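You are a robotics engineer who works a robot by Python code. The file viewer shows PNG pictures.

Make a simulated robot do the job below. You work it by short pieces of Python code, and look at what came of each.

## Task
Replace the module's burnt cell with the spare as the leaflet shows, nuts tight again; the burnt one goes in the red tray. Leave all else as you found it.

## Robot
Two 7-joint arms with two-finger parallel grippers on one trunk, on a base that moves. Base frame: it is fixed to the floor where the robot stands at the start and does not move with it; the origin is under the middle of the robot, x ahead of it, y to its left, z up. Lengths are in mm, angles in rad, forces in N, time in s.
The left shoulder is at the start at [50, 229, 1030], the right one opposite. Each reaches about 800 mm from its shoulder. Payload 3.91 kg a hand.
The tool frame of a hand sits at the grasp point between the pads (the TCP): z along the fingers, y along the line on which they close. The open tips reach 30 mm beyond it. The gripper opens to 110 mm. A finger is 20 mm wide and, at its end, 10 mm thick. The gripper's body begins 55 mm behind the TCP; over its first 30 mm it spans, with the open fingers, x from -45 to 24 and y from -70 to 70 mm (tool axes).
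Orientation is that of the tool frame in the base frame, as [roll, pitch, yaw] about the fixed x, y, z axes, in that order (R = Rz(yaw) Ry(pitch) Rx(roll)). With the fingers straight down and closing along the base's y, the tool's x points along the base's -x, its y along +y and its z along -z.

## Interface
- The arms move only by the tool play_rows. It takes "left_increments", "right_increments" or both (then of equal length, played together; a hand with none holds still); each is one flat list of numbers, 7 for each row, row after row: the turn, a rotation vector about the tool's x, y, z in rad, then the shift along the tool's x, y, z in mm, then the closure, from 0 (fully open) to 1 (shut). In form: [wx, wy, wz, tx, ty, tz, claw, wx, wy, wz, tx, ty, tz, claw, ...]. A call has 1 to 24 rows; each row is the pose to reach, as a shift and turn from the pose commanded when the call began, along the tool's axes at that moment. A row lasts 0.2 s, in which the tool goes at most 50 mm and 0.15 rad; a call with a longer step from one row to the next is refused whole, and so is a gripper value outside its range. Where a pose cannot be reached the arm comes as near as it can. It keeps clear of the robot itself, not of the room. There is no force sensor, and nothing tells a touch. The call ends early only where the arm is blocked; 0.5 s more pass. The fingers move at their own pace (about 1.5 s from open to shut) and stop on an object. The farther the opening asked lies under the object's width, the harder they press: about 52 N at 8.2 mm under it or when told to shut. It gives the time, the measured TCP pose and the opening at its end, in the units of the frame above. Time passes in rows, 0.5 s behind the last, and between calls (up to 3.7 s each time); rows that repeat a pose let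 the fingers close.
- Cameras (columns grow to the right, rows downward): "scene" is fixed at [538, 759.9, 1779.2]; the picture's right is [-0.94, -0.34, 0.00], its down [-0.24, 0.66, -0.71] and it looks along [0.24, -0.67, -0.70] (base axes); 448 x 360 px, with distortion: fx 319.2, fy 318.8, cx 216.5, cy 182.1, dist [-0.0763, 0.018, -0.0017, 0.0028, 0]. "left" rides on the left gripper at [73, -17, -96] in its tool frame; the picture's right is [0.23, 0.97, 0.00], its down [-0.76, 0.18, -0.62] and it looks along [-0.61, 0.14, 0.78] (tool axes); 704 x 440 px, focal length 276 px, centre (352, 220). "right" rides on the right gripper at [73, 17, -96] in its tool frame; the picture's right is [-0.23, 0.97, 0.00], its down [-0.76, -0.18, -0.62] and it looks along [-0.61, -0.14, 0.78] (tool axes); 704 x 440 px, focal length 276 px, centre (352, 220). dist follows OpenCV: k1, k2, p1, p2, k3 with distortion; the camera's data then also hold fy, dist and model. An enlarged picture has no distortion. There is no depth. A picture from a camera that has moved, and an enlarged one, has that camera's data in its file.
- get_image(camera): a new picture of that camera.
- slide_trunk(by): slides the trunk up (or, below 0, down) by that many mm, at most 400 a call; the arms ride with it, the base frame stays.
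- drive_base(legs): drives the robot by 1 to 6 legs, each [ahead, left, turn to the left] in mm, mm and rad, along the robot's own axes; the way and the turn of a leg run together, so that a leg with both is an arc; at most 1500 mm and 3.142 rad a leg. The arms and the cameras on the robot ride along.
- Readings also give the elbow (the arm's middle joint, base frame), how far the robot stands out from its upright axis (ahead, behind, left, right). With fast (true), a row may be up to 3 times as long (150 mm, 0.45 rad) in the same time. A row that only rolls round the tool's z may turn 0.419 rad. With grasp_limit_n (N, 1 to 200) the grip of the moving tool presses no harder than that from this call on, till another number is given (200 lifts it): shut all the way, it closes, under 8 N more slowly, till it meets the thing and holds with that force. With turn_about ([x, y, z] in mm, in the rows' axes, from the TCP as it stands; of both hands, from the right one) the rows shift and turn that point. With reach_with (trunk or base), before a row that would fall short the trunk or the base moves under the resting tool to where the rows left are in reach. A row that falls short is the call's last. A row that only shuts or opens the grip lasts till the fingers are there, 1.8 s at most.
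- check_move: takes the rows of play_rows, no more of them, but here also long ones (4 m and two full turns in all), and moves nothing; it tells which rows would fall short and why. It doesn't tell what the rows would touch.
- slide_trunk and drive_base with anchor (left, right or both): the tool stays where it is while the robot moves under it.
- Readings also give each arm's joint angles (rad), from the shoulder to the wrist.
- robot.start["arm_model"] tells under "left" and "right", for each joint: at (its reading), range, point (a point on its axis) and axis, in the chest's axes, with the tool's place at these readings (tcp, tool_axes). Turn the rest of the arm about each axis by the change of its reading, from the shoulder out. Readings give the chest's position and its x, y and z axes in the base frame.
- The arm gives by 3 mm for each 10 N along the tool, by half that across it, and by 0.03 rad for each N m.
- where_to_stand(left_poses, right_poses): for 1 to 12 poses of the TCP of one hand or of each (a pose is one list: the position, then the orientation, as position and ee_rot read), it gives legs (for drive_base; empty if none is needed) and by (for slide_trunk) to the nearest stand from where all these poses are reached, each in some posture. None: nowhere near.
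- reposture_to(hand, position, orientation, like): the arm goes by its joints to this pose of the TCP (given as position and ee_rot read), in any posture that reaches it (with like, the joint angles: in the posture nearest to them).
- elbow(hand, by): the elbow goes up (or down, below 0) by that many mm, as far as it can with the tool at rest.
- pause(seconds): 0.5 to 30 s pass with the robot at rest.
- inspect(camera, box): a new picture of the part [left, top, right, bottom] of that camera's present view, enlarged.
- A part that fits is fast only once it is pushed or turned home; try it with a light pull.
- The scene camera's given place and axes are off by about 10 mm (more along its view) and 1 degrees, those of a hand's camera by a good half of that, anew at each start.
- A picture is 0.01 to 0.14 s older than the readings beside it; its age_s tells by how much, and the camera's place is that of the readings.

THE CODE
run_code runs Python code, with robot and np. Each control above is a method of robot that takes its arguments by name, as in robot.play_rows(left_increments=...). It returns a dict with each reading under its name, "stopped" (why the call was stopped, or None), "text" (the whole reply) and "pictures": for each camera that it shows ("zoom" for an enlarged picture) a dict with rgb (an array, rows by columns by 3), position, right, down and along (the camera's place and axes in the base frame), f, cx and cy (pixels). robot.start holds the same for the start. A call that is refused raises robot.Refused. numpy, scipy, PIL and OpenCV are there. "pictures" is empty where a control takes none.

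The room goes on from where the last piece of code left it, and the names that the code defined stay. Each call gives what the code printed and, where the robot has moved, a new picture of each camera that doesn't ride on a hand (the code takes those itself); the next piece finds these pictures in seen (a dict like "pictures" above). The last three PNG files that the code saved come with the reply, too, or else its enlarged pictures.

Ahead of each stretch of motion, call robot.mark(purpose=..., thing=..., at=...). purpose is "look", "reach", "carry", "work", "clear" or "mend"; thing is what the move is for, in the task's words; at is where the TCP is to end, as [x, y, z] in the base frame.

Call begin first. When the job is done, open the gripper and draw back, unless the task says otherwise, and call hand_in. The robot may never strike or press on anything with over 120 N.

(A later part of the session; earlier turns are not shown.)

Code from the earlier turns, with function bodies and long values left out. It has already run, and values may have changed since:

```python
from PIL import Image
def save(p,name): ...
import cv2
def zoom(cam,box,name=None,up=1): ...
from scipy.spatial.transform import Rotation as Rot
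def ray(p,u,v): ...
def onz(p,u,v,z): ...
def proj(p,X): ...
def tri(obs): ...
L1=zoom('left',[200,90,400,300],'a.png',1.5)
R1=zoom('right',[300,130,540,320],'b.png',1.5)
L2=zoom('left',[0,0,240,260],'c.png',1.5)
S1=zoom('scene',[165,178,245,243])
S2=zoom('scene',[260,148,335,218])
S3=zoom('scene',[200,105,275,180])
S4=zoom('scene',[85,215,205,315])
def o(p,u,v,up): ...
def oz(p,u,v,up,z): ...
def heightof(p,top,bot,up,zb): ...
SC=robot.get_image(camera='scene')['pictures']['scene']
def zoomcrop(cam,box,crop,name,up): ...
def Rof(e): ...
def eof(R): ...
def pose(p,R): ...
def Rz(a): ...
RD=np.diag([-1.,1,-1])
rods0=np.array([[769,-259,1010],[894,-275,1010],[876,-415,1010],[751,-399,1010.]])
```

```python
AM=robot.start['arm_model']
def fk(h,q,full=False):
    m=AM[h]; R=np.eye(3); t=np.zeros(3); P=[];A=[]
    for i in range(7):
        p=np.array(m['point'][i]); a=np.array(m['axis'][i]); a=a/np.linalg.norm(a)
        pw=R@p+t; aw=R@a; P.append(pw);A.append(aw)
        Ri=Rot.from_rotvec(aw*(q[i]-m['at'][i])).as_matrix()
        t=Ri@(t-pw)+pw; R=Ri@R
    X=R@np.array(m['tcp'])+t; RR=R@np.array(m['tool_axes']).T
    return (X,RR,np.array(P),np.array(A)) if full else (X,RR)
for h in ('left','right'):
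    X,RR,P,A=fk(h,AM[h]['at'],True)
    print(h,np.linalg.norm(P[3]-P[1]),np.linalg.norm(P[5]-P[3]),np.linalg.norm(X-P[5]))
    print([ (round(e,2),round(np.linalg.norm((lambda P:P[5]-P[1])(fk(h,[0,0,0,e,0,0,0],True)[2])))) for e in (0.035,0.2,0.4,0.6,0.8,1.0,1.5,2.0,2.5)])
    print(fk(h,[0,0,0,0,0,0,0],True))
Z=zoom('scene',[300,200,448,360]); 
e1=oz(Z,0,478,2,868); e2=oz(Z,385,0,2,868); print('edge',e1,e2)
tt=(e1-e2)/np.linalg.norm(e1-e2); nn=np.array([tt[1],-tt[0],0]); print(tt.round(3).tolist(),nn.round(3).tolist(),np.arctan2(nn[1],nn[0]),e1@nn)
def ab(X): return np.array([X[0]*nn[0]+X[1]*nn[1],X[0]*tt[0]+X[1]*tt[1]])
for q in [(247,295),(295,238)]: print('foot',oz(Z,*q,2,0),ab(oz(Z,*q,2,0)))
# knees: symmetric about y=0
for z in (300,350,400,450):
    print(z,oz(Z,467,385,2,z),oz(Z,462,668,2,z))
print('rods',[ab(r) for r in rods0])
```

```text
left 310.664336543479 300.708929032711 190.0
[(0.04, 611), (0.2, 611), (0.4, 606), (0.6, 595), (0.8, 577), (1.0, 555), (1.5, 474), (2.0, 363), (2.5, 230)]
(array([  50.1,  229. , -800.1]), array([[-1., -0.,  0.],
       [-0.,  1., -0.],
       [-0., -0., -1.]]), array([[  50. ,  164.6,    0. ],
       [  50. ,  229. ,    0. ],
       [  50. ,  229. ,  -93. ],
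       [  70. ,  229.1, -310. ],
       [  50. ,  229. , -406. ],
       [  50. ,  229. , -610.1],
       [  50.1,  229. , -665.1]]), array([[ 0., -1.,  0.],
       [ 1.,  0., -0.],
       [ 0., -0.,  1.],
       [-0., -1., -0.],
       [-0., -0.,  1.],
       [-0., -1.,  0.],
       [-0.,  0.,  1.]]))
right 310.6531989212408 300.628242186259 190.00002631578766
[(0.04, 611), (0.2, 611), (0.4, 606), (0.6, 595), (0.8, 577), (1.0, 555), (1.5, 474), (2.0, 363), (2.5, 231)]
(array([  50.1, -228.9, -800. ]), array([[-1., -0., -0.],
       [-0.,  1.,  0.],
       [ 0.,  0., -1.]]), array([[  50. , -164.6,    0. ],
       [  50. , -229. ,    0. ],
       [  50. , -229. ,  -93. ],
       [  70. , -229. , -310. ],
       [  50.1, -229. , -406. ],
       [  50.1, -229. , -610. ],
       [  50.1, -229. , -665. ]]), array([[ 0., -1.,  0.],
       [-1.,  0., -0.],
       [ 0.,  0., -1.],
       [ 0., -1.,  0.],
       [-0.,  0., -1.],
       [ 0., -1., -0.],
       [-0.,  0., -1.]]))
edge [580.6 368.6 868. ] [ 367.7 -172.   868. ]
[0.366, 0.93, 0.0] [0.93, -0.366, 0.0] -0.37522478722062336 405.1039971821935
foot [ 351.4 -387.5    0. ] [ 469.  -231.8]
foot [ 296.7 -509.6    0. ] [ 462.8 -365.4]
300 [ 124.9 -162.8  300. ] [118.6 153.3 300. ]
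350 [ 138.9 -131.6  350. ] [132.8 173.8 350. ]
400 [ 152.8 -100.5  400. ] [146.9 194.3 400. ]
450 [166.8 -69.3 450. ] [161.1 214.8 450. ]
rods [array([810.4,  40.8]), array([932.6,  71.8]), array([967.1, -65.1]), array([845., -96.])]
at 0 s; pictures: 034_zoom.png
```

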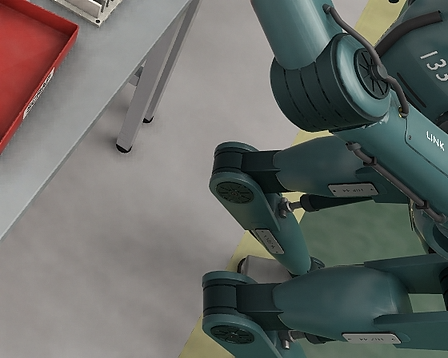

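```python
MC=np.array([822,-337,0.]); th=-0.13
ex=np.array([np.cos(th),np.sin(th),0]); ey=np.array([-np.sin(th),np.cos(th),0]); ez=np.array([0,0,1.])
def frame(z,y):
    z=z/np.linalg.norm(z); y=y-z*(y@z); y/=np.linalg.norm(y); return np.stack([np.cross(y,z),y,z],1)
def endpose(side,tilt,C=MC,zz=970,lean=0):
    # side +1: left end. tilt: angle from vertical
    z=-ez*np.cos(tilt)-side*ey*np.sin(tilt)
    R=frame(z,ex)
    if R[2,0]<0: R=frame(z,-ex)
    tip=C+side*107*ey+ez*zz
    return tip-30*z,R
for tilt in (0.3,0.8,1.1,1.57):
    for dx in (0,-30,-60,-90):
        C=MC+dx*nn
        try:
            r=robot.where_to_stand(left_poses=[pose(*endpose(1,tilt,C))],right_poses=[pose(*endpose(-1,tilt,C))])
            print(tilt,dx,r['legs'],r['by'])
        except Exception as e: print(e)
```

```text
0.3 0 None None
0.3 -30 [[300.0, 0.0, 0.0], [0.0, 0.0, -0.262]] 100.0
0.3 -60 [[300.0, 0.0, 0.0], [0.0, 0.0, -0.262]] 100.0
0.3 -90 [[300.0, 0.0, 0.0], [0.0, 0.0, -0.262]] 100.0
0.8 0 None None
0.8 -30 None None
0.8 -60 [[300.0, 0.0, 0.0], [0.0, 0.0, -0.262]] 100.0
0.8 -90 [[225.0, -75.0, 0.0]] 100.0
1.1 0 None None
1.1 -30 None None
1.1 -60 [[225.0, -75.0, 0.0]] 0.0
1.1 -90 [[225.0, -75.0, 0.0]] 0.0
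1.57 0 None None
1.57 -30 None None
1.57 -60 [[225.0, -75.0, 0.0]] 0.0
1.57 -90 [[225.0, -75.0, 0.0]] 0.0
at 0 s; pictures: scene
```

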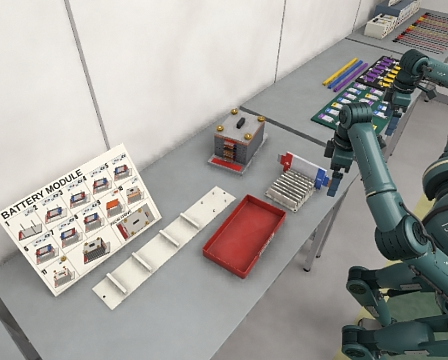

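```python
def probe(x,y,hd,zs=1230,reach=590):
    R=Rz(hd); out={}
    ps={}
    for h,s in (('left',1),('right',-1)):
        w=np.array([x,y,0])+R@np.array([50+reach,s*229,0]); w[2]=zs
        Rh=R@RD
        ps[h+'_poses']=[pose(w+190*Rh[:,2],Rh)]
    r=robot.where_to_stand(**ps)
    return r['legs'],r['by']
for x,y in [(300,0),(300,-75),(375,75),(375,150),(225,-150),(225,-225),(300,-150),(375,0),(450,300),(450,225)]:
    for zs in (1130,1260):
        print((x,y),ab([x,y]),zs,probe(x,y,-0.262,zs))
```

```text
(300, 0) [279.1 109.9] 1130 (None, None)
(300, 0) [279.1 109.9] 1260 (None, None)
(300, -75) [306.6  40.2] 1130 (None, None)
(300, -75) [306.6  40.2] 1260 (None, None)
(375, 75) [321.4 207.2] 1130 (None, None)
(375, 75) [321.4 207.2] 1260 (None, None)
(375, 150) [293.9 277. ] 1130 (None, None)
(375, 150) [293.9 277. ] 1260 (None, None)
(225, -150) [264.3 -57.1] 1130 ([[300.0, 0.0, 0.0], [0.0, 0.0, -0.262]], 100.0)
(225, -150) [264.3 -57.1] 1260 (None, None)
(225, -225) [ 291.8 -126.9] 1130 (None, None)
(225, -225) [ 291.8 -126.9] 1260 (None, None)
(300, -150) [334.1 -29.6] 1130 (None, None)
(300, -150) [334.1 -29.6] 1260 (None, None)
(375, 0) [348.9 137.4] 1130 (None, None)
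(375, 0) [348.9 137.4] 1260 (None, None)
(450, 300) [308.7 444. ] 1130 (None, None)
(450, 300) [308.7 444. ] 1260 (None, None)
(450, 225) [336.2 374.3] 1130 (None, None)
(450, 225) [336.2 374.3] 1260 (None, None)
at 0 s; pictures: scene
```

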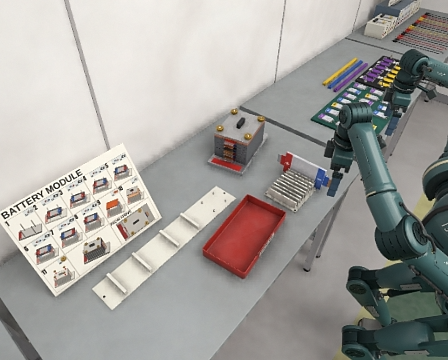

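```python
for x,y in [(300,0),(300,-75),(375,75),(375,150),(225,-225),(300,-150),(375,0),(450,300)]:
    for zs in (1130,1230,1280):
        print((x,y),ab([x,y]),zs,probe(x,y,-0.262,zs,572))
```

```text
(300, 0) [279.1 109.9] 1130 ([[300.0, 0.0, 0.0], [0.0, 0.0, -0.262]], 100.0)
(300, 0) [279.1 109.9] 1230 ([[300.0, 0.0, 0.0], [0.0, 0.0, -0.262]], 200.0)
(300, 0) [279.1 109.9] 1280 ([[300.0, 0.0, 0.0], [0.0, 0.0, -0.262]], 200.0)
(300, -75) [306.6  40.2] 1130 (None, None)
(300, -75) [306.6  40.2] 1230 (None, None)
(300, -75) [306.6  40.2] 1280 (None, None)
(375, 75) [321.4 207.2] 1130 (None, None)
(375, 75) [321.4 207.2] 1230 (None, None)
(375, 75) [321.4 207.2] 1280 (None, None)
(375, 150) [293.9 277. ] 1130 (None, None)
(375, 150) [293.9 277. ] 1230 (None, None)
(375, 150) [293.9 277. ] 1280 (None, None)
(225, -225) [ 291.8 -126.9] 1130 (None, None)
(225, -225) [ 291.8 -126.9] 1230 (None, None)
(225, -225) [ 291.8 -126.9] 1280 (None, None)
(300, -150) [334.1 -29.6] 1130 (None, None)
(300, -150) [334.1 -29.6] 1230 (None, None)
(300, -150) [334.1 -29.6] 1280 (None, None)
(375, 0) [348.9 137.4] 1130 (None, None)
(375, 0) [348.9 137.4] 1230 (None, None)
(375, 0) [348.9 137.4] 1280 (None, None)
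(450, 300) [308.7 444. ] 1130 (None, None)
(450, 300) [308.7 444. ] 1230 (None, None)
(450, 300) [308.7 444. ] 1280 (None, None)
at 0 s; pictures: scene
```

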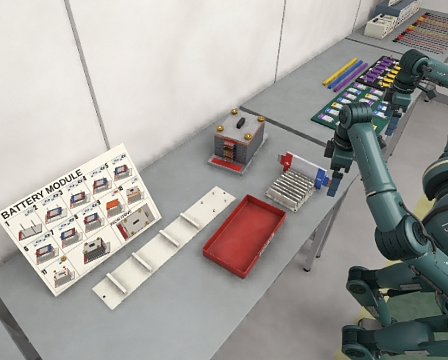

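```python
for x,y in [(300,0),(225,-150),(300,75),(225,-75)]:
    for hd in (-0.524,-0.262,0,0.262,0.524):
        print((x,y),ab([x,y]),hd,[probe(x,y,hd,zs,576) for zs in (1130,1230)])
```

```text
(300, 0) [279.1 109.9] -0.524 [(None, None), (None, None)]
(300, 0) [279.1 109.9] -0.262 [([[300.0, 0.0, 0.0], [0.0, 0.0, -0.262]], 100.0), ([[300.0, 0.0, 0.0], [0.0, 0.0, -0.262]], 200.0)]
(300, 0) [279.1 109.9] 0 [(None, None), (None, None)]
(300, 0) [279.1 109.9] 0.262 [([[375.0, 300.0, 0.0]], 100.0), ([[375.0, 300.0, 0.0]], 200.0)]
(300, 0) [279.1 109.9] 0.524 [([[375.0, 375.0, 0.0], [0.0, 0.0, 0.262]], 0.0), ([[375.0, 375.0, 0.0], [0.0, 0.0, 0.262]], 100.0)]
(225, -150) [264.3 -57.1] -0.524 [(None, None), (None, None)]
(225, -150) [264.3 -57.1] -0.262 [([[300.0, 0.0, 0.0], [0.0, 0.0, -0.262]], 100.0), ([[300.0, 0.0, 0.0], [0.0, 0.0, -0.262]], 200.0)]
(225, -150) [264.3 -57.1] 0 [([[300.0, 0.0, 0.0], [0.0, 0.0, -0.262]], 100.0), ([[300.0, 0.0, 0.0], [0.0, 0.0, -0.262]], 200.0)]
(225, -150) [264.3 -57.1] 0.262 [([[300.0, 150.0, 0.0]], 100.0), ([[300.0, 150.0, 0.0]], 200.0)]
(225, -150) [264.3 -57.1] 0.524 [([[300.0, 225.0, 0.0], [0.0, 0.0, 0.262]], 0.0), ([[300.0, 225.0, 0.0], [0.0, 0.0, 0.262]], 100.0)]
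(300, 75) [251.6 179.7] -0.524 [([[300.0, 75.0, 0.0], [0.0, 0.0, -0.524]], 100.0), ([[300.0, 75.0, 0.0], [0.0, 0.0, -0.524]], 200.0)]
(300, 75) [251.6 179.7] -0.262 [([[300.0, 0.0, 0.0], [0.0, 0.0, -0.262]], 100.0), ([[300.0, 0.0, 0.0], [0.0, 0.0, -0.262]], 200.0)]
(300, 75) [251.6 179.7] 0 [([[375.0, 225.0, 0.0], [0.0, 0.0, -0.262]], 100.0), ([[375.0, 225.0, 0.0], [0.0, 0.0, -0.262]], 200.0)]
(300, 75) [251.6 179.7] 0.262 [([[375.0, 375.0, 0.0], [0.0, 0.0, 0.262]], 100.0), ([[375.0, 375.0, 0.0], [0.0, 0.0, 0.262]], 200.0)]
(300, 75) [251.6 179.7] 0.524 [([[375.0, 375.0, 0.0], [0.0, 0.0, 0.262]], 0.0), ([[375.0, 375.0, 0.0], [0.0, 0.0, 0.262]], 100.0)]
(225, -75) [236.8  12.7] -0.524 [([[225.0, -75.0, 0.0], [0.0, 0.0, -0.524]], 100.0), ([[225.0, -75.0, 0.0], [0.0, 0.0, -0.524]], 200.0)]
(225, -75) [236.8  12.7] -0.262 [([[300.0, 0.0, 0.0], [0.0, 0.0, -0.262]], 100.0), ([[300.0, 0.0, 0.0], [0.0, 0.0, -0.262]], 200.0)]
(225, -75) [236.8  12.7] 0 [([[300.0, 0.0, 0.0], [0.0, 0.0, -0.262]], 100.0), ([[300.0, 0.0, 0.0], [0.0, 0.0, -0.262]], 200.0)]
(225, -75) [236.8  12.7] 0.262 [([[375.0, 300.0, 0.0]], 100.0), ([[375.0, 300.0, 0.0]], 200.0)]
(225, -75) [236.8  12.7] 0.524 [([[300.0, 225.0, 0.0], [0.0, 0.0, 0.262]], 0.0), ([[300.0, 225.0, 0.0], [0.0, 0.0, 0.262]], 100.0)]
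at 0 s; pictures: scene
```

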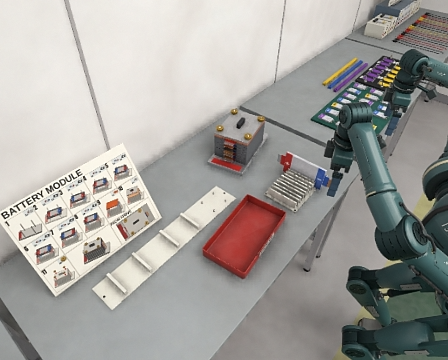

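```python
CAMN={'left':dict(t=np.array([73,-17,-96.])),'right':dict(t=np.array([73,17,-96.]))}
st=robot.start
for h in ('left','right'):
    p=robot.get_image(camera=h)['pictures'][h]
    R=Rof(st[h+'_ee_rot']); X=np.array(st[h+'_position'])
    Rc=np.stack([p['right'],p['down'],p['along']],1)
    with np.printoptions(precision=4): print(h,R.T@(p['position']-X),'\n',R.T@Rc, p['f'],p['cx'],p['cy'])
FR1=zoom('right',[120,180,280,330],'a.png',1.5)
FR2=zoom('right',[440,130,600,290],'b.png',1.5)
FL1=zoom('left',[100,125,260,285],'c.png',1.5)
FL2=zoom('left',[440,180,600,340])
for p in (FR1,FR2,FL1,FL2): print(p['f'],p['cx'],p['cy'])
```

```text
left [ 73.0056 -16.6135 -95.7172] 
 [[ 0.2284 -0.7605 -0.6078]
 [ 0.9736  0.179   0.142 ]
 [ 0.0009 -0.6242  0.7813]] 275.9 352.0 220.0
right [ 72.4752  18.4722 -95.5616] 
 [[-0.2276 -0.7612 -0.6072]
 [ 0.9737 -0.1782 -0.1414]
 [-0.0006 -0.6234  0.7818]] 275.9 352.0 220.0
809.2 797.9 117.3
758.6 -110.0 247.5
758.6 825.0 261.2
758.6 -110.0 110.0
at 0 s; pictures: a.png, b.png, c.png
```

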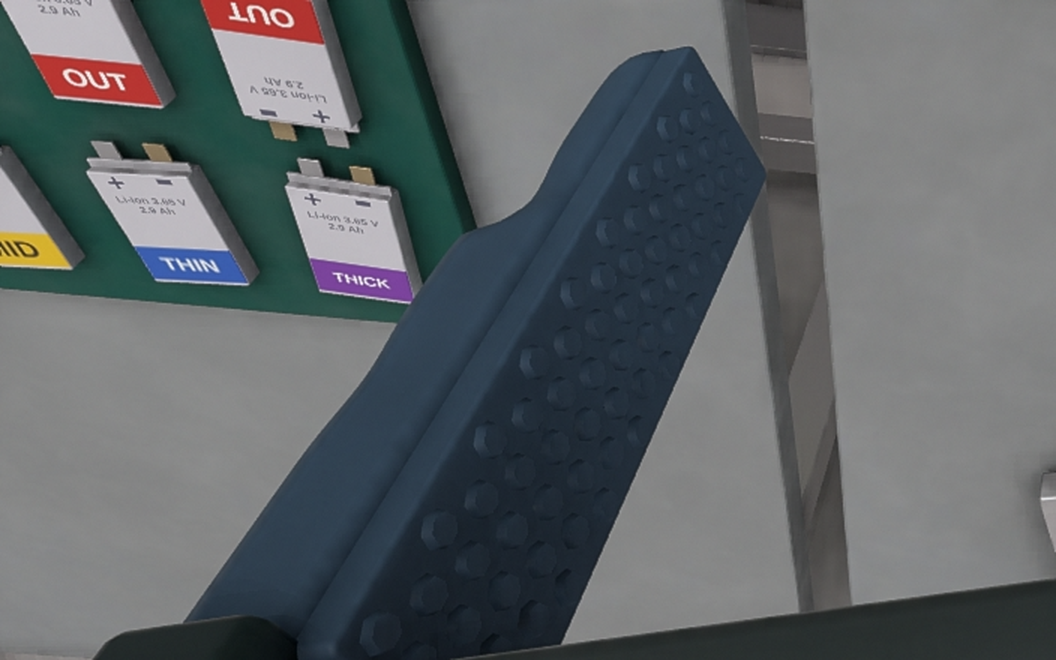

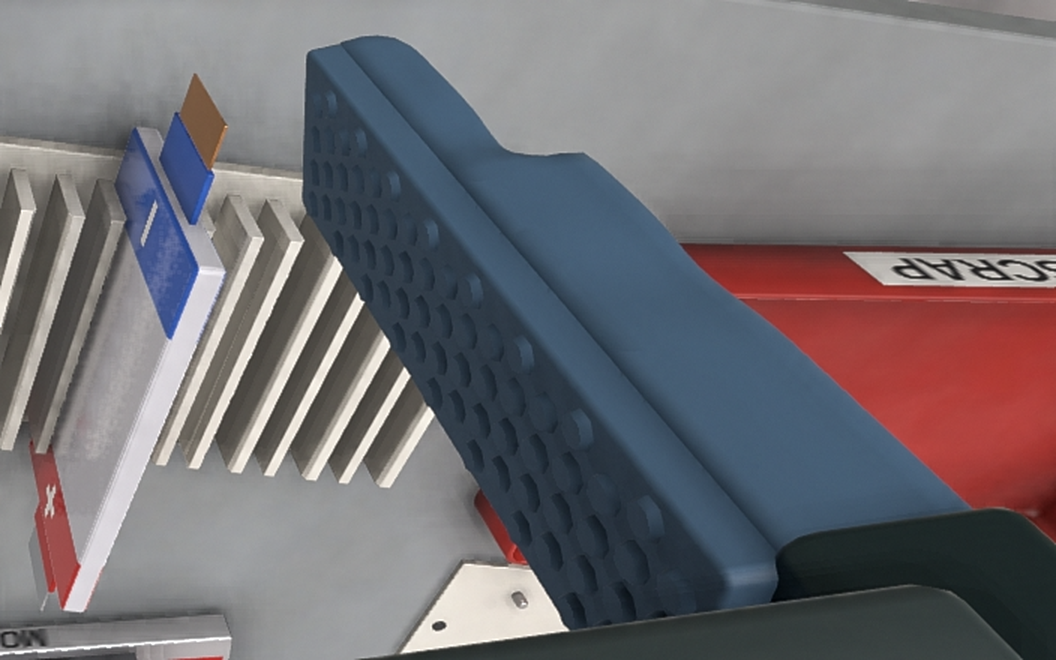

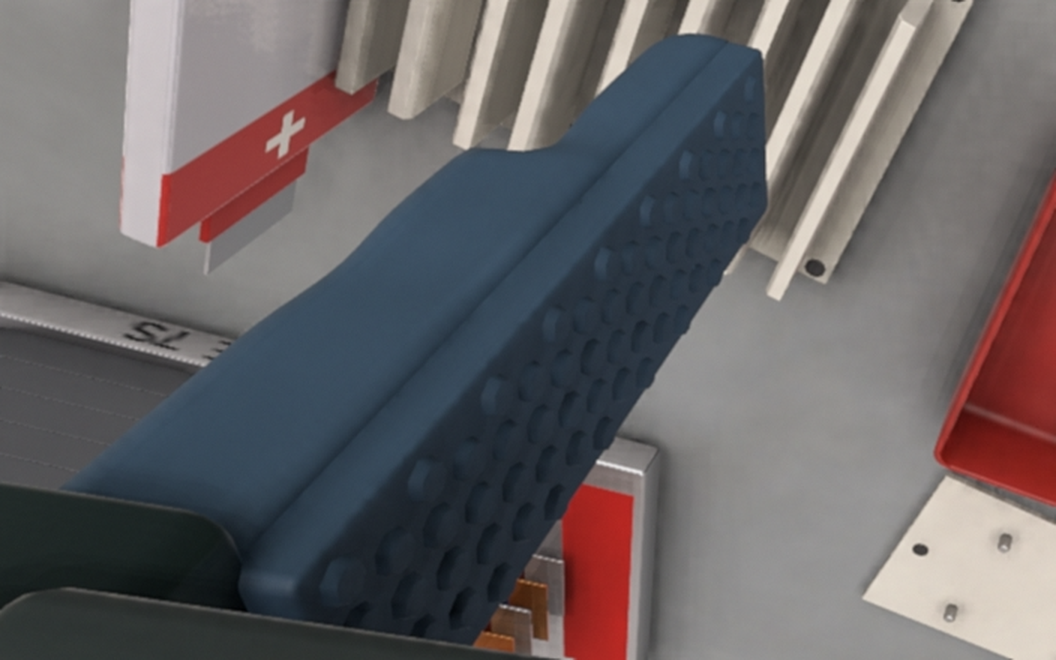

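```python
def nomcam(h):
    s=1 if h=='right' else -1
    t=np.array([73,17*s,-96.]); al=np.array([-0.6075,-0.1415*s,0.7816]); al/=np.linalg.norm(al)
    r=np.array([-0.2268*s,0.9739,0]); r-=al*(r@al); r/=np.linalg.norm(r)
    return t,np.stack([r,np.cross(al,r),al],1)
CAL={h:np.zeros(6) for h in ('left','right')}
def toolcam(h,p,c=None):
    c=CAL[h] if c is None else c
    t,Rc=nomcam(h); Rc=Rot.from_rotvec(c[3:]).as_matrix()@Rc
    return dict(position=t+c[:3],right=Rc[:,0],down=Rc[:,1],along=Rc[:,2],f=p['f'],cx=p['cx'],cy=p['cy'],rgb=p['rgb'])
def overlay(p,lines,name,up=1.5,pts=(),col=(255,255,0)):
    im=cv2.resize(p['rgb'],None,fx=up,fy=up,interpolation=cv2.INTER_CUBIC)
    for L in lines:
        q=(proj(p,np.array(L))+.5)*up-.5
        cv2.polylines(im,[np.round(q*16).astype(np.int32)],False,col,1,cv2.LINE_AA,4)
    for X in pts:
        q=(proj(p,np.array(X))+.5)*up-.5
        cv2.circle(im,tuple(int(v) for v in np.round(q*16)),32,(255,0,255),-1,cv2.LINE_AA,4)
    Image.fromarray(im).save(name)
def padlines(w): return [[(10,s*w/2,-30),(10,s*w/2,30),(-10,s*w/2,30),(-10,s*w/2,-30)] for s in (1,-1)]
overlay(toolcam('right',FR1),padlines(110),'a.png')
overlay(toolcam('right',FR2),padlines(110),'b.png')
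overlay(toolcam('left',FL2),padlines(110),'c.png')
```

```text
at 0 s; pictures: a.png, b.png, c.png
```

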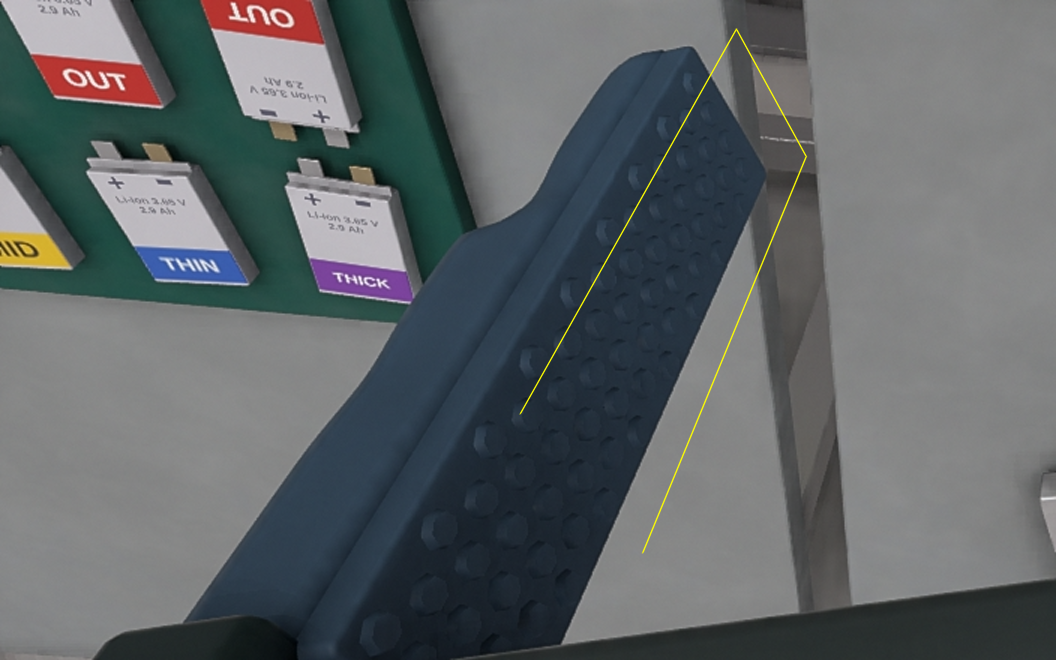

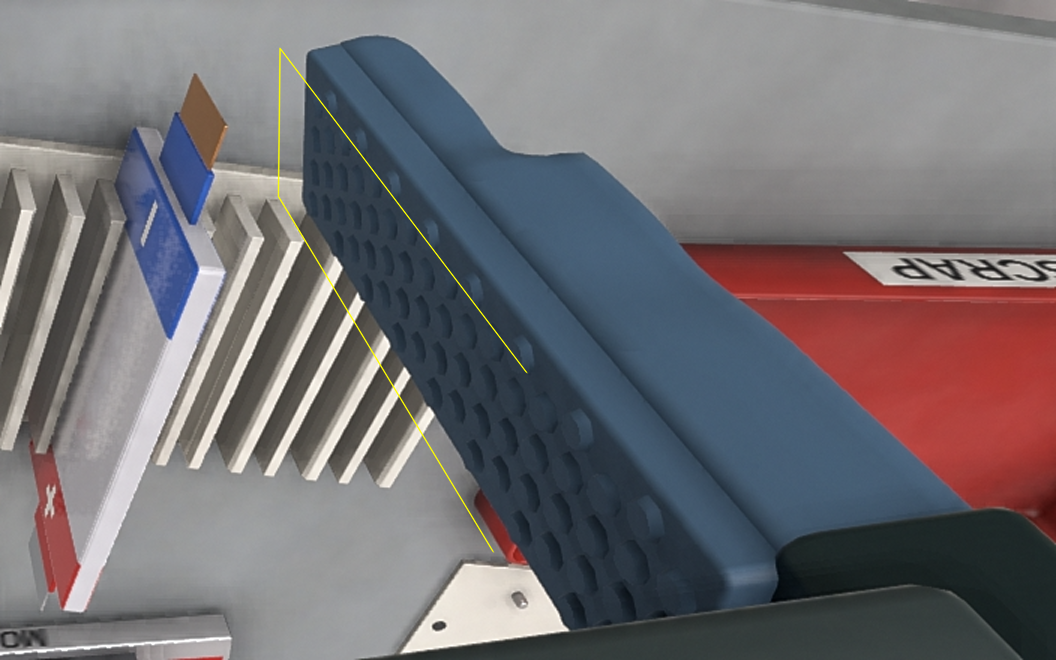

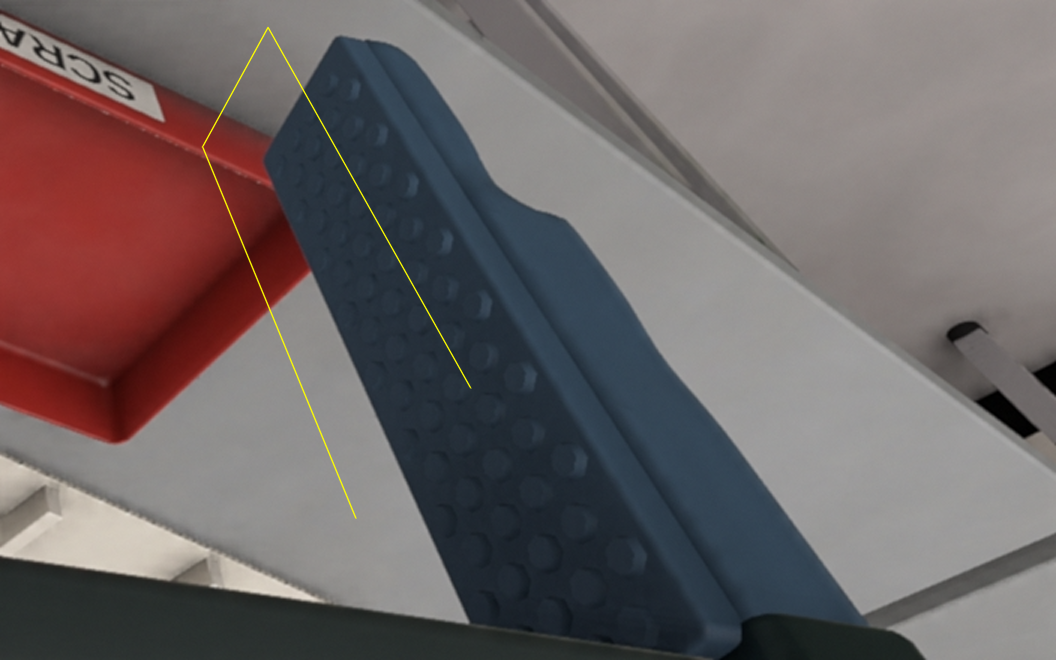

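```python
from scipy.optimize import least_squares
def unup(q,up): return (np.array(q,float)+.5)/up-.5
FING={'right':[(FR1,-1,110,[(693,45),(768,177),(325,640),(563,642)]),(FR2,1,110,[(306,50),(303,208),(727,578),(570,628)])],
      'left':[(FL1,-1,110,[(761,49),(768,207),(295,595),(474,643)]),(FL2,1,110,[(339,35),(263,160),(703,630),(471,623)])]}
def linedist(a,b,q):
    d=(b-a)/np.linalg.norm(b-a); return d[0]*(q-a)[1]-d[1]*(q-a)[0]
def fingres(h,c,g):
    res=[]
    for p,s,w,Q in FING[h]:
        cam=toolcam(h,p,c); Q=[unup(q,1.5) for q in Q]; y=s*(w/2+g[0]); hw=10+g[2]; zt=30+g[1]
        A=proj(cam,[hw,y,zt]);B=proj(cam,[-hw,y,zt]);A2=proj(cam,[hw,y,-30]);B2=proj(cam,[-hw,y,-30])
        res+=list((A-Q[0])/1.5)+list((B-Q[1])/1.5)+[linedist(A,A2,Q[2])/4,linedist(B,B2,Q[3])/1.5]
    return res
def f(x):
    return np.r_[fingres('left',x[:6],x[12:]),fingres('right',x[6:12],x[12:]),x[0:3]/4,x[3:6]/0.008,x[6:9]/4,x[9:12]/0.008,(x[12]-0.8)/0.7,x[13]/0.7,x[14]/0.5]
s=least_squares(f,np.zeros(15))
with np.printoptions(precision=3): print(s.x,'\n',s.fun, np.sqrt(np.diag(np.linalg.inv(s.jac.T@s.jac))))
CAL['left']=s.x[:6]; CAL['right']=s.x[6:12]; G=s.x[12:]
```

```text
[-5.175  0.029  8.754  0.011 -0.006 -0.    -2.025  0.719  5.144  0.     0.002 -0.001  1.949 -0.426 -0.018] 
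 [ 0.434 -0.609 -0.479  0.549 -0.906  0.78  -0.299 -0.362 -0.333  0.385  0.714 -0.241  0.064  0.488  0.163 -0.245  1.239 -0.82   0.297  0.792 -0.191 -1.069
  0.443 -0.19  -1.294  0.007  2.189  1.369 -0.706 -0.003 -0.506  0.18   1.286  0.01   0.284 -0.089  1.641 -0.608 -0.035] [0.782 0.555 1.387 0.003 0.003 0.003 0.821 0.574 1.424 0.003 0.004 0.003 0.591 0.683 0.129]
at 0 s; pictures: none, as the robot has not moved
```

```python
from scipy.spatial.transform import Slerp
from scipy.interpolate import PchipInterpolator
ST=dict(robot.start)
def meas(h,s=None):
    s=ST if s is None else s
    return np.array(s[h+'_position'],float),Rof(s[h+'_ee_rot'])
CMD={h:meas(h) for h in ('left','right')}; CLAW={'left':0.,'right':0.}
def chest(s=None):
    s=ST if s is None else s
    return np.array(s['chest position'],float),Rz(s['robot x, y, heading'][2])
def upd(r):
    global ST
    ST={k:v for k,v in r.items() if k!='pictures'}
    if r['stopped']: print('STOPPED:',r['stopped'],'\n',r['text'])
def err(h):
    p,R=meas(h); return p-CMD[h][0], Rot.from_matrix(R@CMD[h][1].T).as_rotvec()
def show(hs=('left','right')):
    for h in hs:
        e,w=err(h)
        print(h,np.array(ST[h+'_position']),np.round(ST[h+'_ee_rot'],3).tolist(),'open',ST[h+'_opening'],'err',e,'mrad',w*1000,'q',np.round(ST[h+'_joint angles'],2).tolist())
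    print('t',ST['time_s'],'base',ST['robot x, y, heading'],'chest',ST['chest position'])
def sync(*hs):
    for h in hs: CMD[h]=meas(h)
def ride(fn,**kw):
    c0,R0=chest(); r=fn(**kw); upd(r); c1,R1=chest()
    for h in CMD:
        p,R=CMD[h]; CMD[h]=(c1+R1@R0.T@(p-c0),R1@R0.T@R)
    return r
def leg_to(x,y,hd,frm=None):
    x0,y0,h0=ST['robot x, y, heading'] if frm is None else frm
    d=Rz(-h0)[:2,:2]@np.array([x-x0,y-y0]); t=hd-h0
    if abs(t)>1e-4:
        V=np.array([[np.sin(t),-(1-np.cos(t))],[1-np.cos(t),np.sin(t)]])/t; d=np.linalg.solve(V,d)
    return [float(d[0]),float(d[1]),float(t)]
def incs(h,rows):
    p0,R0=CMD[h]; out=[]
    for p,R,c in rows:
        out+=list(Rot.from_matrix(R0.T@R).as_rotvec())+list(R0.T@(np.array(p)-p0))+[min(1,max(0,c))]
    return [float(v) for v in out]
def play(rows,**kw):
    n=len(next(iter(rows.values()))); r=None
    nch=-(-n//24); sz=-(-n//nch)
    for i in range(0,n,sz):
        part={h:v[i:i+sz] for h,v in rows.items()}
        r=robot.play_rows(**{h+'_increments':incs(h,v) for h,v in part.items()},**kw); upd(r)
        for h,v in part.items(): CMD[h]=(np.array(v[-1][0],float),v[-1][1]); CLAW[h]=v[-1][2]
        if r['stopped']: return r
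    return r
def check(rows):
    k=max(1,-(-len(next(iter(rows.values())))//24))
    return robot.check_move(**{h+'_increments':incs(h,v[::-1][::k][::-1]) for h,v in rows.items()})['text']
def cl(w): return 1-w/110.
def path(h,wps,n=None,v=38,w=0.12,start=None,ts=None):
    """smooth rows through waypoints (p,R,claw); eased at both ends"""
    s0=(CMD[h][0],CMD[h][1],CLAW[h]) if start is None else start
    W=[s0]+list(wps); P=np.array([q[0] for q in W],float); C=np.array([q[2] for q in W],float)
    Rs=Rot.from_matrix(np.array([q[1] for q in W]))
    d=[max(np.linalg.norm(P[i+1]-P[i])/v,(Rs[i].inv()*Rs[i+1]).magnitude()/w,0.5) for i in range(len(W)-1)] if ts is None else ts
    T=np.r_[0,np.cumsum(d)]
    fp=PchipInterpolator(T,P); sl=Slerp(T,Rs)
    N=n if n else int(np.ceil(T[-1]*1.15+1))
    while True:
        u=np.linspace(0,1,N+1)[1:]; a=min(0.5,2.5/N)
        e=np.where(u<a,u**2/(2*a),np.where(u>1-a,1-a-(1-u)**2/(2*a),u-a/2))/(1-a)
        t=np.clip(e*T[-1],0,T[-1])
        rows=[(fp(x),sl(x).as_matrix(),float(np.interp(x,T,C))) for x in t]
        al=[s0]+rows
        ok=all(np.linalg.norm(al[i+1][0]-al[i][0])<49 and Rot.from_matrix(al[i][1].T@al[i+1][1]).magnitude()<0.147 for i in range(N))
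        if ok or n: return rows
        N+=1
def hcam(h,p,s=None,c=None):
    X,R=meas(h,s); t=toolcam(h,p,c)
    return dict(t,position=X+R@t['position'],right=R@t['right'],down=R@t['down'],along=R@t['along'],hand=h,X=X,R=R)
def snap(h,name=None,up=1.5):
    p=hcam(h,robot.get_image(camera=h)['pictures'][h])
    if name: Image.fromarray(cv2.resize(p['rgb'],None,fx=up,fy=up,interpolation=cv2.INTER_CUBIC)).save(name)
    return p
def hz(h,X,half=60,name=None,up=1.5):
    """enlarged hand picture round world point X"""
    c=hcam(h,dict(f=275.9,cx=352.,cy=220.,rgb=None)); u,v=proj(c,X)
    hh=half*440/704; u=np.clip(u,half,704-half); v=np.clip(v,hh,440-hh)
    return hcam(h,zoom(h,[u-half,v-hh,u+half,v+hh],name,up))
def sz(X,half=38,name=None,up=2):
    K=np.array([[SC['f'],0,SC['cx']],[0,SC['fy'],SC['cy']],[0,0,1.]]); Y=np.array(X,float)-SC['position']
    Y=np.array([Y@SC['right'],Y@SC['down'],Y@SC['along']])
    u,v=cv2.projectPoints(Y[None],np.zeros(3),np.zeros(3),K,np.array(SC['dist'],float))[0][0,0]
    return zoom('scene',[u-half,v-half*.8,u+half,v+half*.8],name,up)
L1c=hcam('left',L1);L2c=hcam('left',L2);R1c=hcam('right',R1)
# start-pose views of the screw dots, kept for calibration
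DOT={'board':np.array([799,-52,871.]),'rackNL':np.array([522,-52,880.]),'rackFL':np.array([642,-96,880.]),'rackNR':np.array([435,-283,880.]),'rackFR':np.array([555,-328,880.])}
V0={}
for h,ks in (('left',['board','rackNL','rackFL']),('right',['board','rackNR','rackFR'])):
    for k in ks: V0[h,k]=hz(h,DOT[k],59)
robot.mark(purpose='reach',thing='nuts of the module',at=[630,-105,1365])
ride(robot.slide_trunk,by=185)
ride(robot.drive_base,legs=[leg_to(222,0,0.5)])
show(); print(ST['stands out'])
snap('right','a.png'); snap('left','b.png')
```

```text
left [ 610.3  249.2 1335.6] [3.141, 0.002, -2.624] open 110.1 err [ 1.  -3.7 -0.2] mrad [ 2.5 -2.  -7. ] q [2.16, 0.13, -1.45, 1.06, -1.12, 2.01, -2.08]
right [ 633.8  -91.7 1364.7] [3.14, 0.001, -2.622] open 109.9 err [-2.2 -2.4 -1.7] mrad [ 0.9  0.5 -6. ] q [-0.05, 2.34, 0.74, 1.72, -0.64, 1.92, -2.49]
t 5.0 base [230.3, 5.1, 0.522] chest [229.8, 5.2, 1215.2]
[498.0, 295.0, 317.0, 517.0]
at 5 s; pictures: scene, a.png, b.png
```

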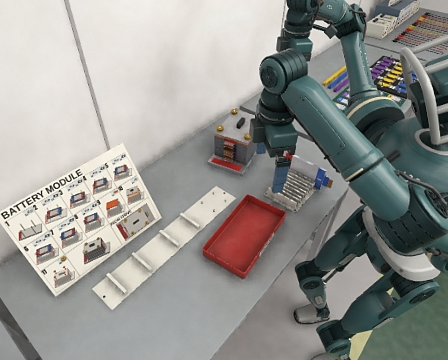

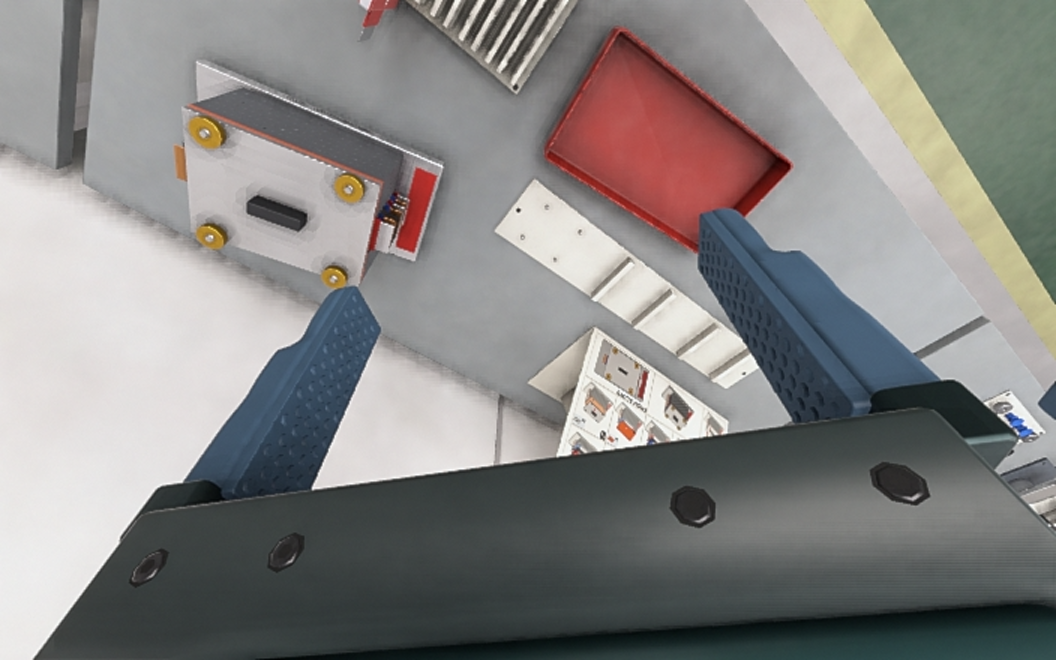

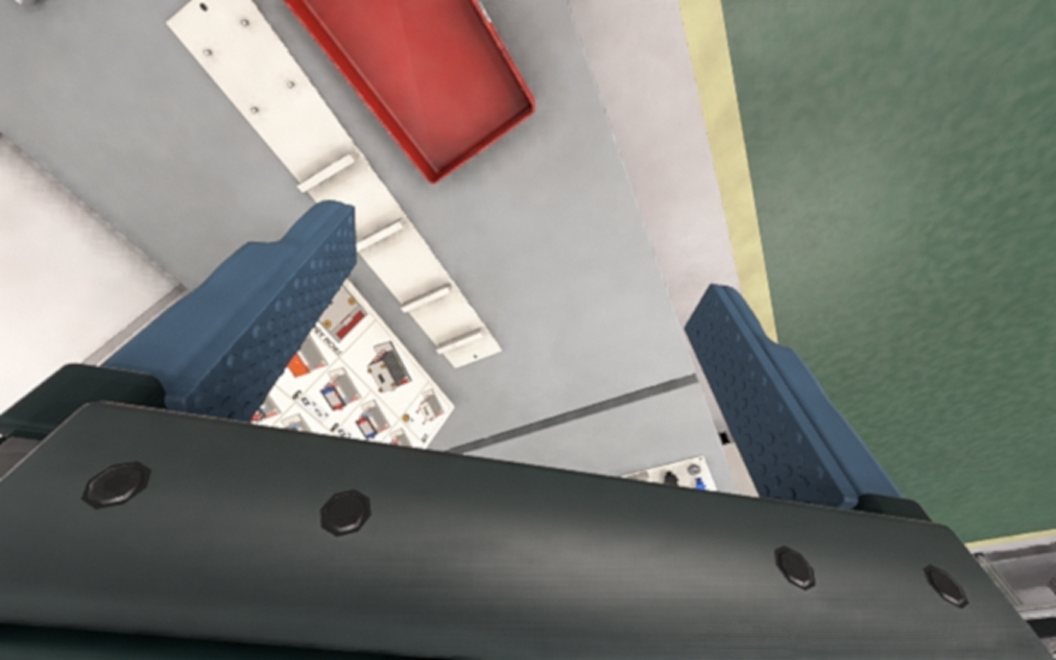

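```python
sync('left','right')
def ride(fn,**kw):
    m0={h:meas(h) for h in CMD}; r=fn(**kw); upd(r)
    for h in CMD:
        p0,R0=m0[h]; p1,R1=meas(h); p,R=CMD[h]; D=R1@R0.T
        CMD[h]=(p1+D@(p-p0),D@R)
    return r
A1=snap('right')
for q in [(0,145),(83,182),(360,305),(497,392)]: X=oz(A1,*q,1.5,868); print(X,ab(X))
V1={}
V1['mod']=hz('right',[820,-335,1000],95,'a.png')
V1['board']=hz('right',[815,-5,872],59,'b.png')
V1['rackFL']=hz('right',DOT['rackFL'],59)
V1['Lboard']=hz('left',[815,-5,872],59,'c.png')
```

```text
[ 910.1 -743.7  868. ] [1119.4 -358.4]
[ 934.9 -655.   868. ] [1109.9 -266.8]
[1040.7 -271.5  868. ] [1067.8  128.8]
[1184.8    8.3  868. ] [1099.3  441.9]
at 5 s; pictures: a.png, b.png, c.png
```

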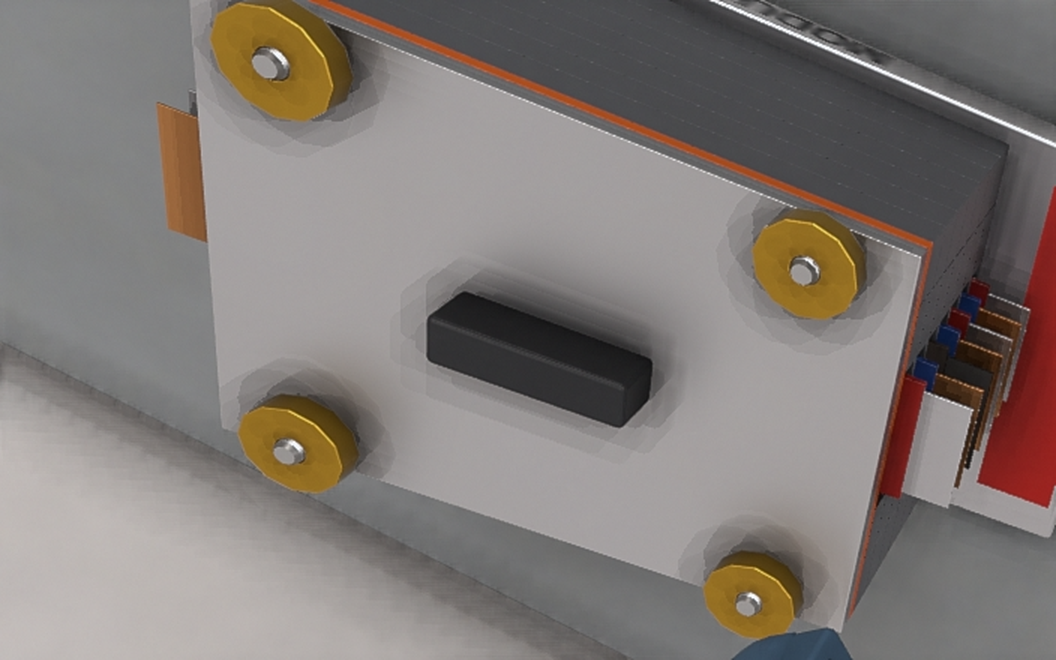

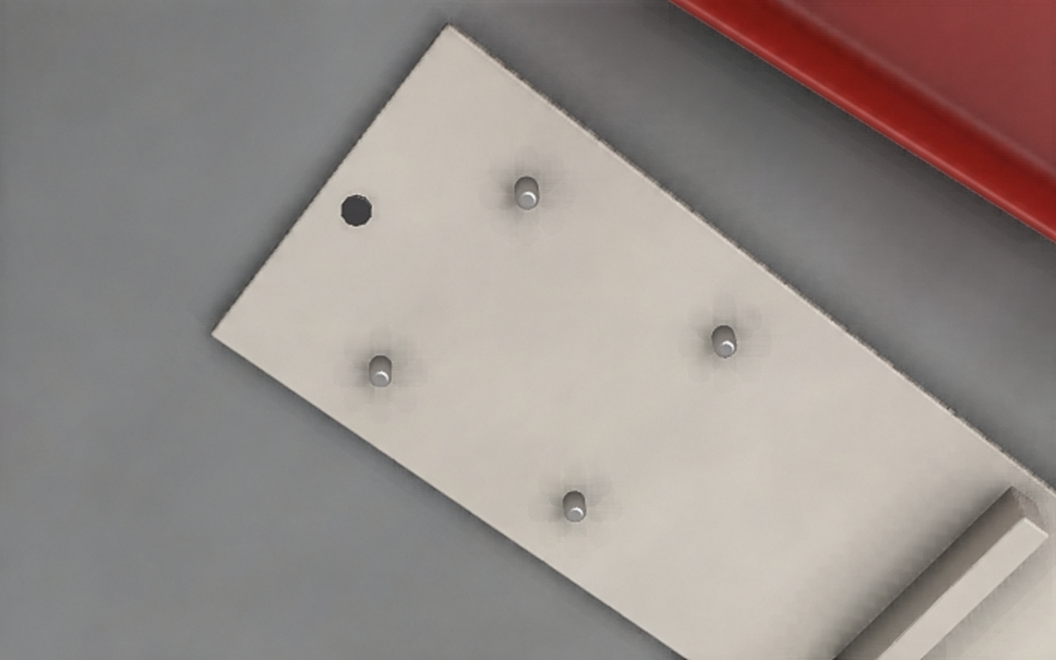

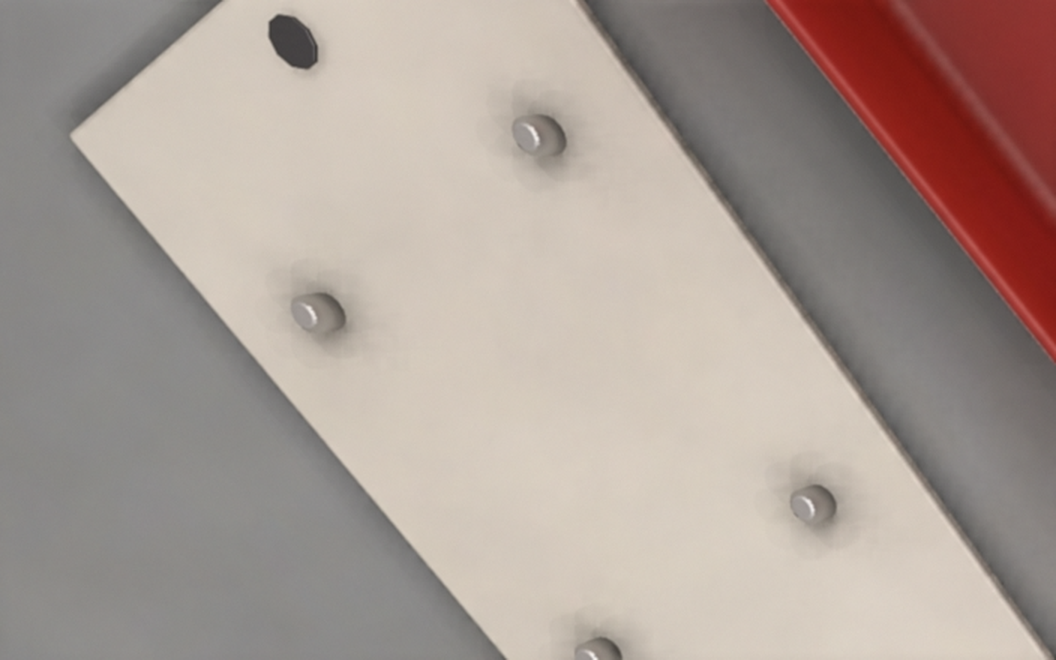

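```python
OBS=[]; PT={}
def addobs(p,name,u,v,up=1,sig=1.0):
    u,v=unup((u,v),up); OBS.append((dict((k,w) for k,w in p.items() if k!='rgb'),name,u,v,sig))
def darkblob(p,X,rad=45):
    u,v=proj(p,X); g=p['rgb'].astype(float).mean(2); H,W=g.shape
    m=(g<90).astype(np.uint8); n,lab,stt,cen=cv2.connectedComponentsWithStats(m)
    c=[(np.hypot(*(cen[i]-(u,v))),i) for i in range(1,n) if 60<stt[i,4]<3000 and stt[i,4]>0.55*stt[i,2]*stt[i,3]]
    c=[q for q in c if q[0]<rad]
    return cen[min(c)[1]] if c else None
for (h,k),p in list(V0.items())+[(('right','board'),V1['board']),(('right','rackFL'),V1['rackFL']),(('left','board'),V1['Lboard'])]:
    q=darkblob(p,DOT[k],70); print(h,k,q,proj(p,DOT[k]))
    if q is not None: addobs(p,k,*q,1,0.7)
for k,q in dict(board=(659,164),pB=(540,157),pA=(672,240),pD=(415,263),pC=(547,351)).items(): addobs(S1,k,*q,2,0.7)
for k,q in dict(rackNL=(419,634),rackFL=(122,466),rackNR=(739,280)).items(): addobs(S2,k,*q,2,0.7)
for k,q in dict(NL=(547,286),FL=(279,207),FR=(416,50),NR=(671,118),cNL=(541,367),cFL=(228,270)).items(): addobs(S3,k,*q,2,0.8)
for k,q in dict(NR=(265,64),NL=(801,271),FR=(285,452),FL=(746,605),cNL=(920,256),cFL=(841,634)).items(): addobs(V1['mod'],k,*q,1.5,1)
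for k,q in dict(pA=(527,199),pB=(381,378),pC=(726,348),pD=(575,514)).items(): addobs(V1['board'],k,*q,1.5,1)
for k,q in dict(pA=(526,137),pB=(305,315),pC=(803,508)).items(): addobs(V1['Lboard'],k,*q,1.5,1)
SCAL=np.zeros(6)
def scam(p,c=None):
    c=SCAL if c is None else c; D=Rot.from_rotvec(c[3:]).as_matrix()
    return dict(p,position=SC['position']+c[:3],right=D@SC['right'],down=D@SC['down'],along=D@SC['along'])
def recam(p,c=None,d=None):
    if 'hand' not in p: return scam(p,c)
    t=toolcam(p['hand'],dict(p,rgb=p.get('rgb')),c); X,R=p['X'],p['R']
    if d is not None: X=X+d[:3]; R=Rot.from_rotvec(d[3:]).as_matrix()@R
    return dict(p,position=X+R@t['position'],right=R@t['right'],down=R@t['down'],along=R@t['along'])
from scipy.sparse import lil_matrix
def bundle(verbose=True,sp=0.4,sr=0.0012):
    global SCAL,G,DP
    names=sorted({o_[1] for o_ in OBS}); key=lambda p:(p['hand'],)+tuple(np.round(p['X'],2))+tuple(np.round(p['R'][:,0],3))
    names=[n for n in names if len({(key(o_[0]) if 'hand' in o_[0] else 's') for o_ in OBS if o_[1]==n})>1]
    ob=[o_ for o_ in OBS if o_[1] in names]
    stops=sorted({key(o_[0]) for o_ in ob if 'hand' in o_[0]})
    for n in names:
        if n not in PT: PT[n]=tri([(recam(p),u,v) for p,k,u,v,s in ob if k==n])[0]
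    x0=np.r_[CAL['left'],CAL['right'],G,SCAL,np.zeros(6*len(stops)),np.concatenate([PT[n] for n in names])]
    i0=21+6*len(stops); si=[stops.index(key(o_[0])) if 'hand' in o_[0] else -1 for o_ in ob]; ni=[names.index(o_[1]) for o_ in ob]
    def f(x):
        r=[]; cache={}
        for (p,n,u,v,s),a,b in zip(ob,si,ni):
            if a not in cache:
                cache[a]=scam(p,x[15:21]) if a<0 else recam(p,x[:6] if p['hand']=='left' else x[6:12],x[21+6*a:27+6*a])
            c=dict(cache[a],f=p['f'],cx=p['cx'],cy=p['cy'])
            r+=list((proj(c,x[i0+3*b:i0+3*b+3])-(u,v))/s)
        d=x[21:i0].reshape(-1,6)
        return np.r_[r,np.array(fingres('left',x[:6],x[12:15]))*.7,np.array(fingres('right',x[6:12],x[12:15]))*.7,x[0:3]/5,x[3:6]/0.008,x[6:9]/5,x[9:12]/0.008,(x[12]-1.2)/1,x[13]/1,x[14]/0.5,x[15:18]/12,x[18:21]/0.015,(d[:,:3]/sp).ravel(),(d[:,3:]/sr).ravel()]
    s=least_squares(f,x0,x_scale='jac'); x=s.x; sd=np.sqrt(np.diag(np.linalg.inv(s.jac.T@s.jac)))
    CAL['left']=x[:6];CAL['right']=x[6:12];G=x[12:15];SCAL=x[15:21]; DP={k:x[21+6*i:27+6*i] for i,k in enumerate(stops)}
    for i,n in enumerate(names): PT[n]=x[i0+3*i:i0+3*i+3]
    if verbose:
        with np.printoptions(precision=4): print('L',x[:6],'\nR',x[6:12],'+-',sd[6:12],'\nG',G,'S',SCAL,'cost',2*s.cost,len(s.fun)-len(x))
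        for i,n in enumerate(names): print(n,PT[n],sd[i0+3*i:i0+3*i+3])
        rr=s.fun[:2*len(ob)].reshape(-1,2)
        for o_,e in zip(ob,rr):
            if np.abs(e).max()>2.5: print('out',o_[0].get('hand','scene'),o_[1],e)
bundle()
for a,b in [('NL','NR'),('FL','FR'),('NL','FL'),('NR','FR')]: print(a,b,np.linalg.norm(PT[a]-PT[b]))
```

```text
left board [349.5 217.4] [352.1 220. ]
left rackNL [337.1 240.2] [351.9 220.3]
left rackFL [342.4 222.9] [352.1 219.9]
right board [339.2 209. ] [351.9 219.9]
right rackNR [347.6 228. ] [351.7 220. ]
right rackFR [349.8 216.6] [351.9 220.1]
right board [237.  140.1] [244.8 146.3]
right rackFL [328.9 227.7] [351.9 220.2]
left board [194.9  27.4] [194.1   5.4]
L [-5.1484 -0.0552  7.4882  0.0094 -0.0011  0.0015] 
R [-1.3491  0.9137  4.7914  0.0012 -0.0015 -0.0006] +- [0.9851 0.5082 1.7369 0.0023 0.0022 0.0023] 
G [ 2.2531 -0.5914  0.0397] S [ -0.2987 -13.1282 -14.492    0.0026  -0.0018   0.0083] cost 32.274284741269184 52
FL [ 897.5 -266.8 1011.7] [2.1 1.7 2.6]
FR [ 881.9 -407.7 1009.4] [2.6 2.6 3.4]
NL [ 774.3 -252.1 1011.4] [1.7 1.4 2.5]
NR [ 758.1 -392.6 1009.8] [2.  2.4 3.4]
board [802.5 -54.  865.3] [1.7 1.3 2.4]
cFL [ 911.8 -239.8  995.1] [2.1 1.7 2.6]
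cNL [ 767.9 -223.6  992.5] [1.7 1.4 2.5]
pA [784.9 -15.3 872.6] [1.7 1.3 2.4]
pB [840.9 -36.3 872.7] [1.8 1.4 2.5]
pC [807.8  45.6 872.8] [1.7 1.3 2.5]
pD [863.8  24.4 872.7] [1.8 1.5 2.5]
rackFL [ 649.8 -101.5  869.5] [1.5 1.1 2.3]
rackNL [529.6 -56.3 870.7] [1.4 0.9 2.6]
rackNR [ 443.2 -285.3  869.9] [1.6 0.9 2.7]
NL NR 141.45873801186434
FL FR 141.73849904668194
NL FL 124.0907343837559
NR FR 124.67307210127409
at 5 s; pictures: none, as the robot has not moved
```

```python
def Rd(yaw): return Rz(yaw)@RD      # fingers down; yaw 0 = camera toward -x
def yawof(R): return np.arctan2(-R[1,0],-R[0,0])
YAW={'right':yawof(CMD['right'][1]),'left':yawof(CMD['left'][1])}
def ease(N,r=2.5):
    u=np.linspace(0,1,N+1)[1:]; a=min(0.5,r/N)
    return np.where(u<a,u**2/(2*a),np.where(u>1-a,1-a-(1-u)**2/(2*a),u-a/2))/(1-a)
def downrows(h,wps,N,ts=None):
    """fingers-down path; waypoints (p,yaw,opening), yaw unwrapped"""
    W=[(CMD[h][0],YAW[h],110*(1-CLAW[h]))]+list(wps)
    P=np.array([np.r_[w[0],w[1],w[2]] for w in W],float)
    d=[max(np.linalg.norm(P[i+1,:3]-P[i,:3])/40,abs(P[i+1,3]-P[i,3])/0.4,0.5) for i in range(len(W)-1)] if ts is None else ts
    T=np.r_[0,np.cumsum(d)]; f=PchipInterpolator(T,P) 
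    Q=f(np.clip(ease(N)*T[-1],0,T[-1]))
    return [(q[:3],Rd(q[3]),cl(q[4])) for q in Q],P[-1,3]
def needfast(h,rows):
    al=[CMD[h]+(0,)]+rows
    return any(np.linalg.norm(al[i+1][0]-al[i][0])>49.5 or Rot.from_matrix(al[i][1].T@al[i+1][1]).magnitude()>0.149 for i in range(len(rows)))
def godown(h,wps,N,ts=None,**kw):
    rows,y=downrows(h,wps,N,ts)
    if needfast(h,rows): kw['fast']=True
    r=play({h:rows},**kw); YAW[h]=y; return r
tg=np.r_[PT['NL'][:2],1130]
rows,_=downrows('right',[(tg,YAW['right']-2.9,60)],14)
print(check({'right':rows}))
robot.mark(purpose='reach',thing='near left nut',at=[774,-252,1027])
godown('right',[(tg,YAW['right']-2.9,60)],14)
show(['right']); print(ST['stands out'],ST['right_elbow'])
snap('right','a.png')
```

```text
every row is in reach
right [ 773.6 -250.2 1128.8] [3.139, 0.002, 0.762] open 60.3 err [-0.7  1.9 -1.2] mrad [-3.3 -0.3  0.8] q [0.04, 2.26, -0.31, 1.8, -0.92, 1.23, -0.26]
t 8.8 base [230.6, 5.2, 0.522] chest [229.6, 5.1, 1214.9]
[497.0, 295.0, 317.0, 552.0] [513.4, -377.1, 1407.1]
at 9 s; pictures: scene, a.png
```

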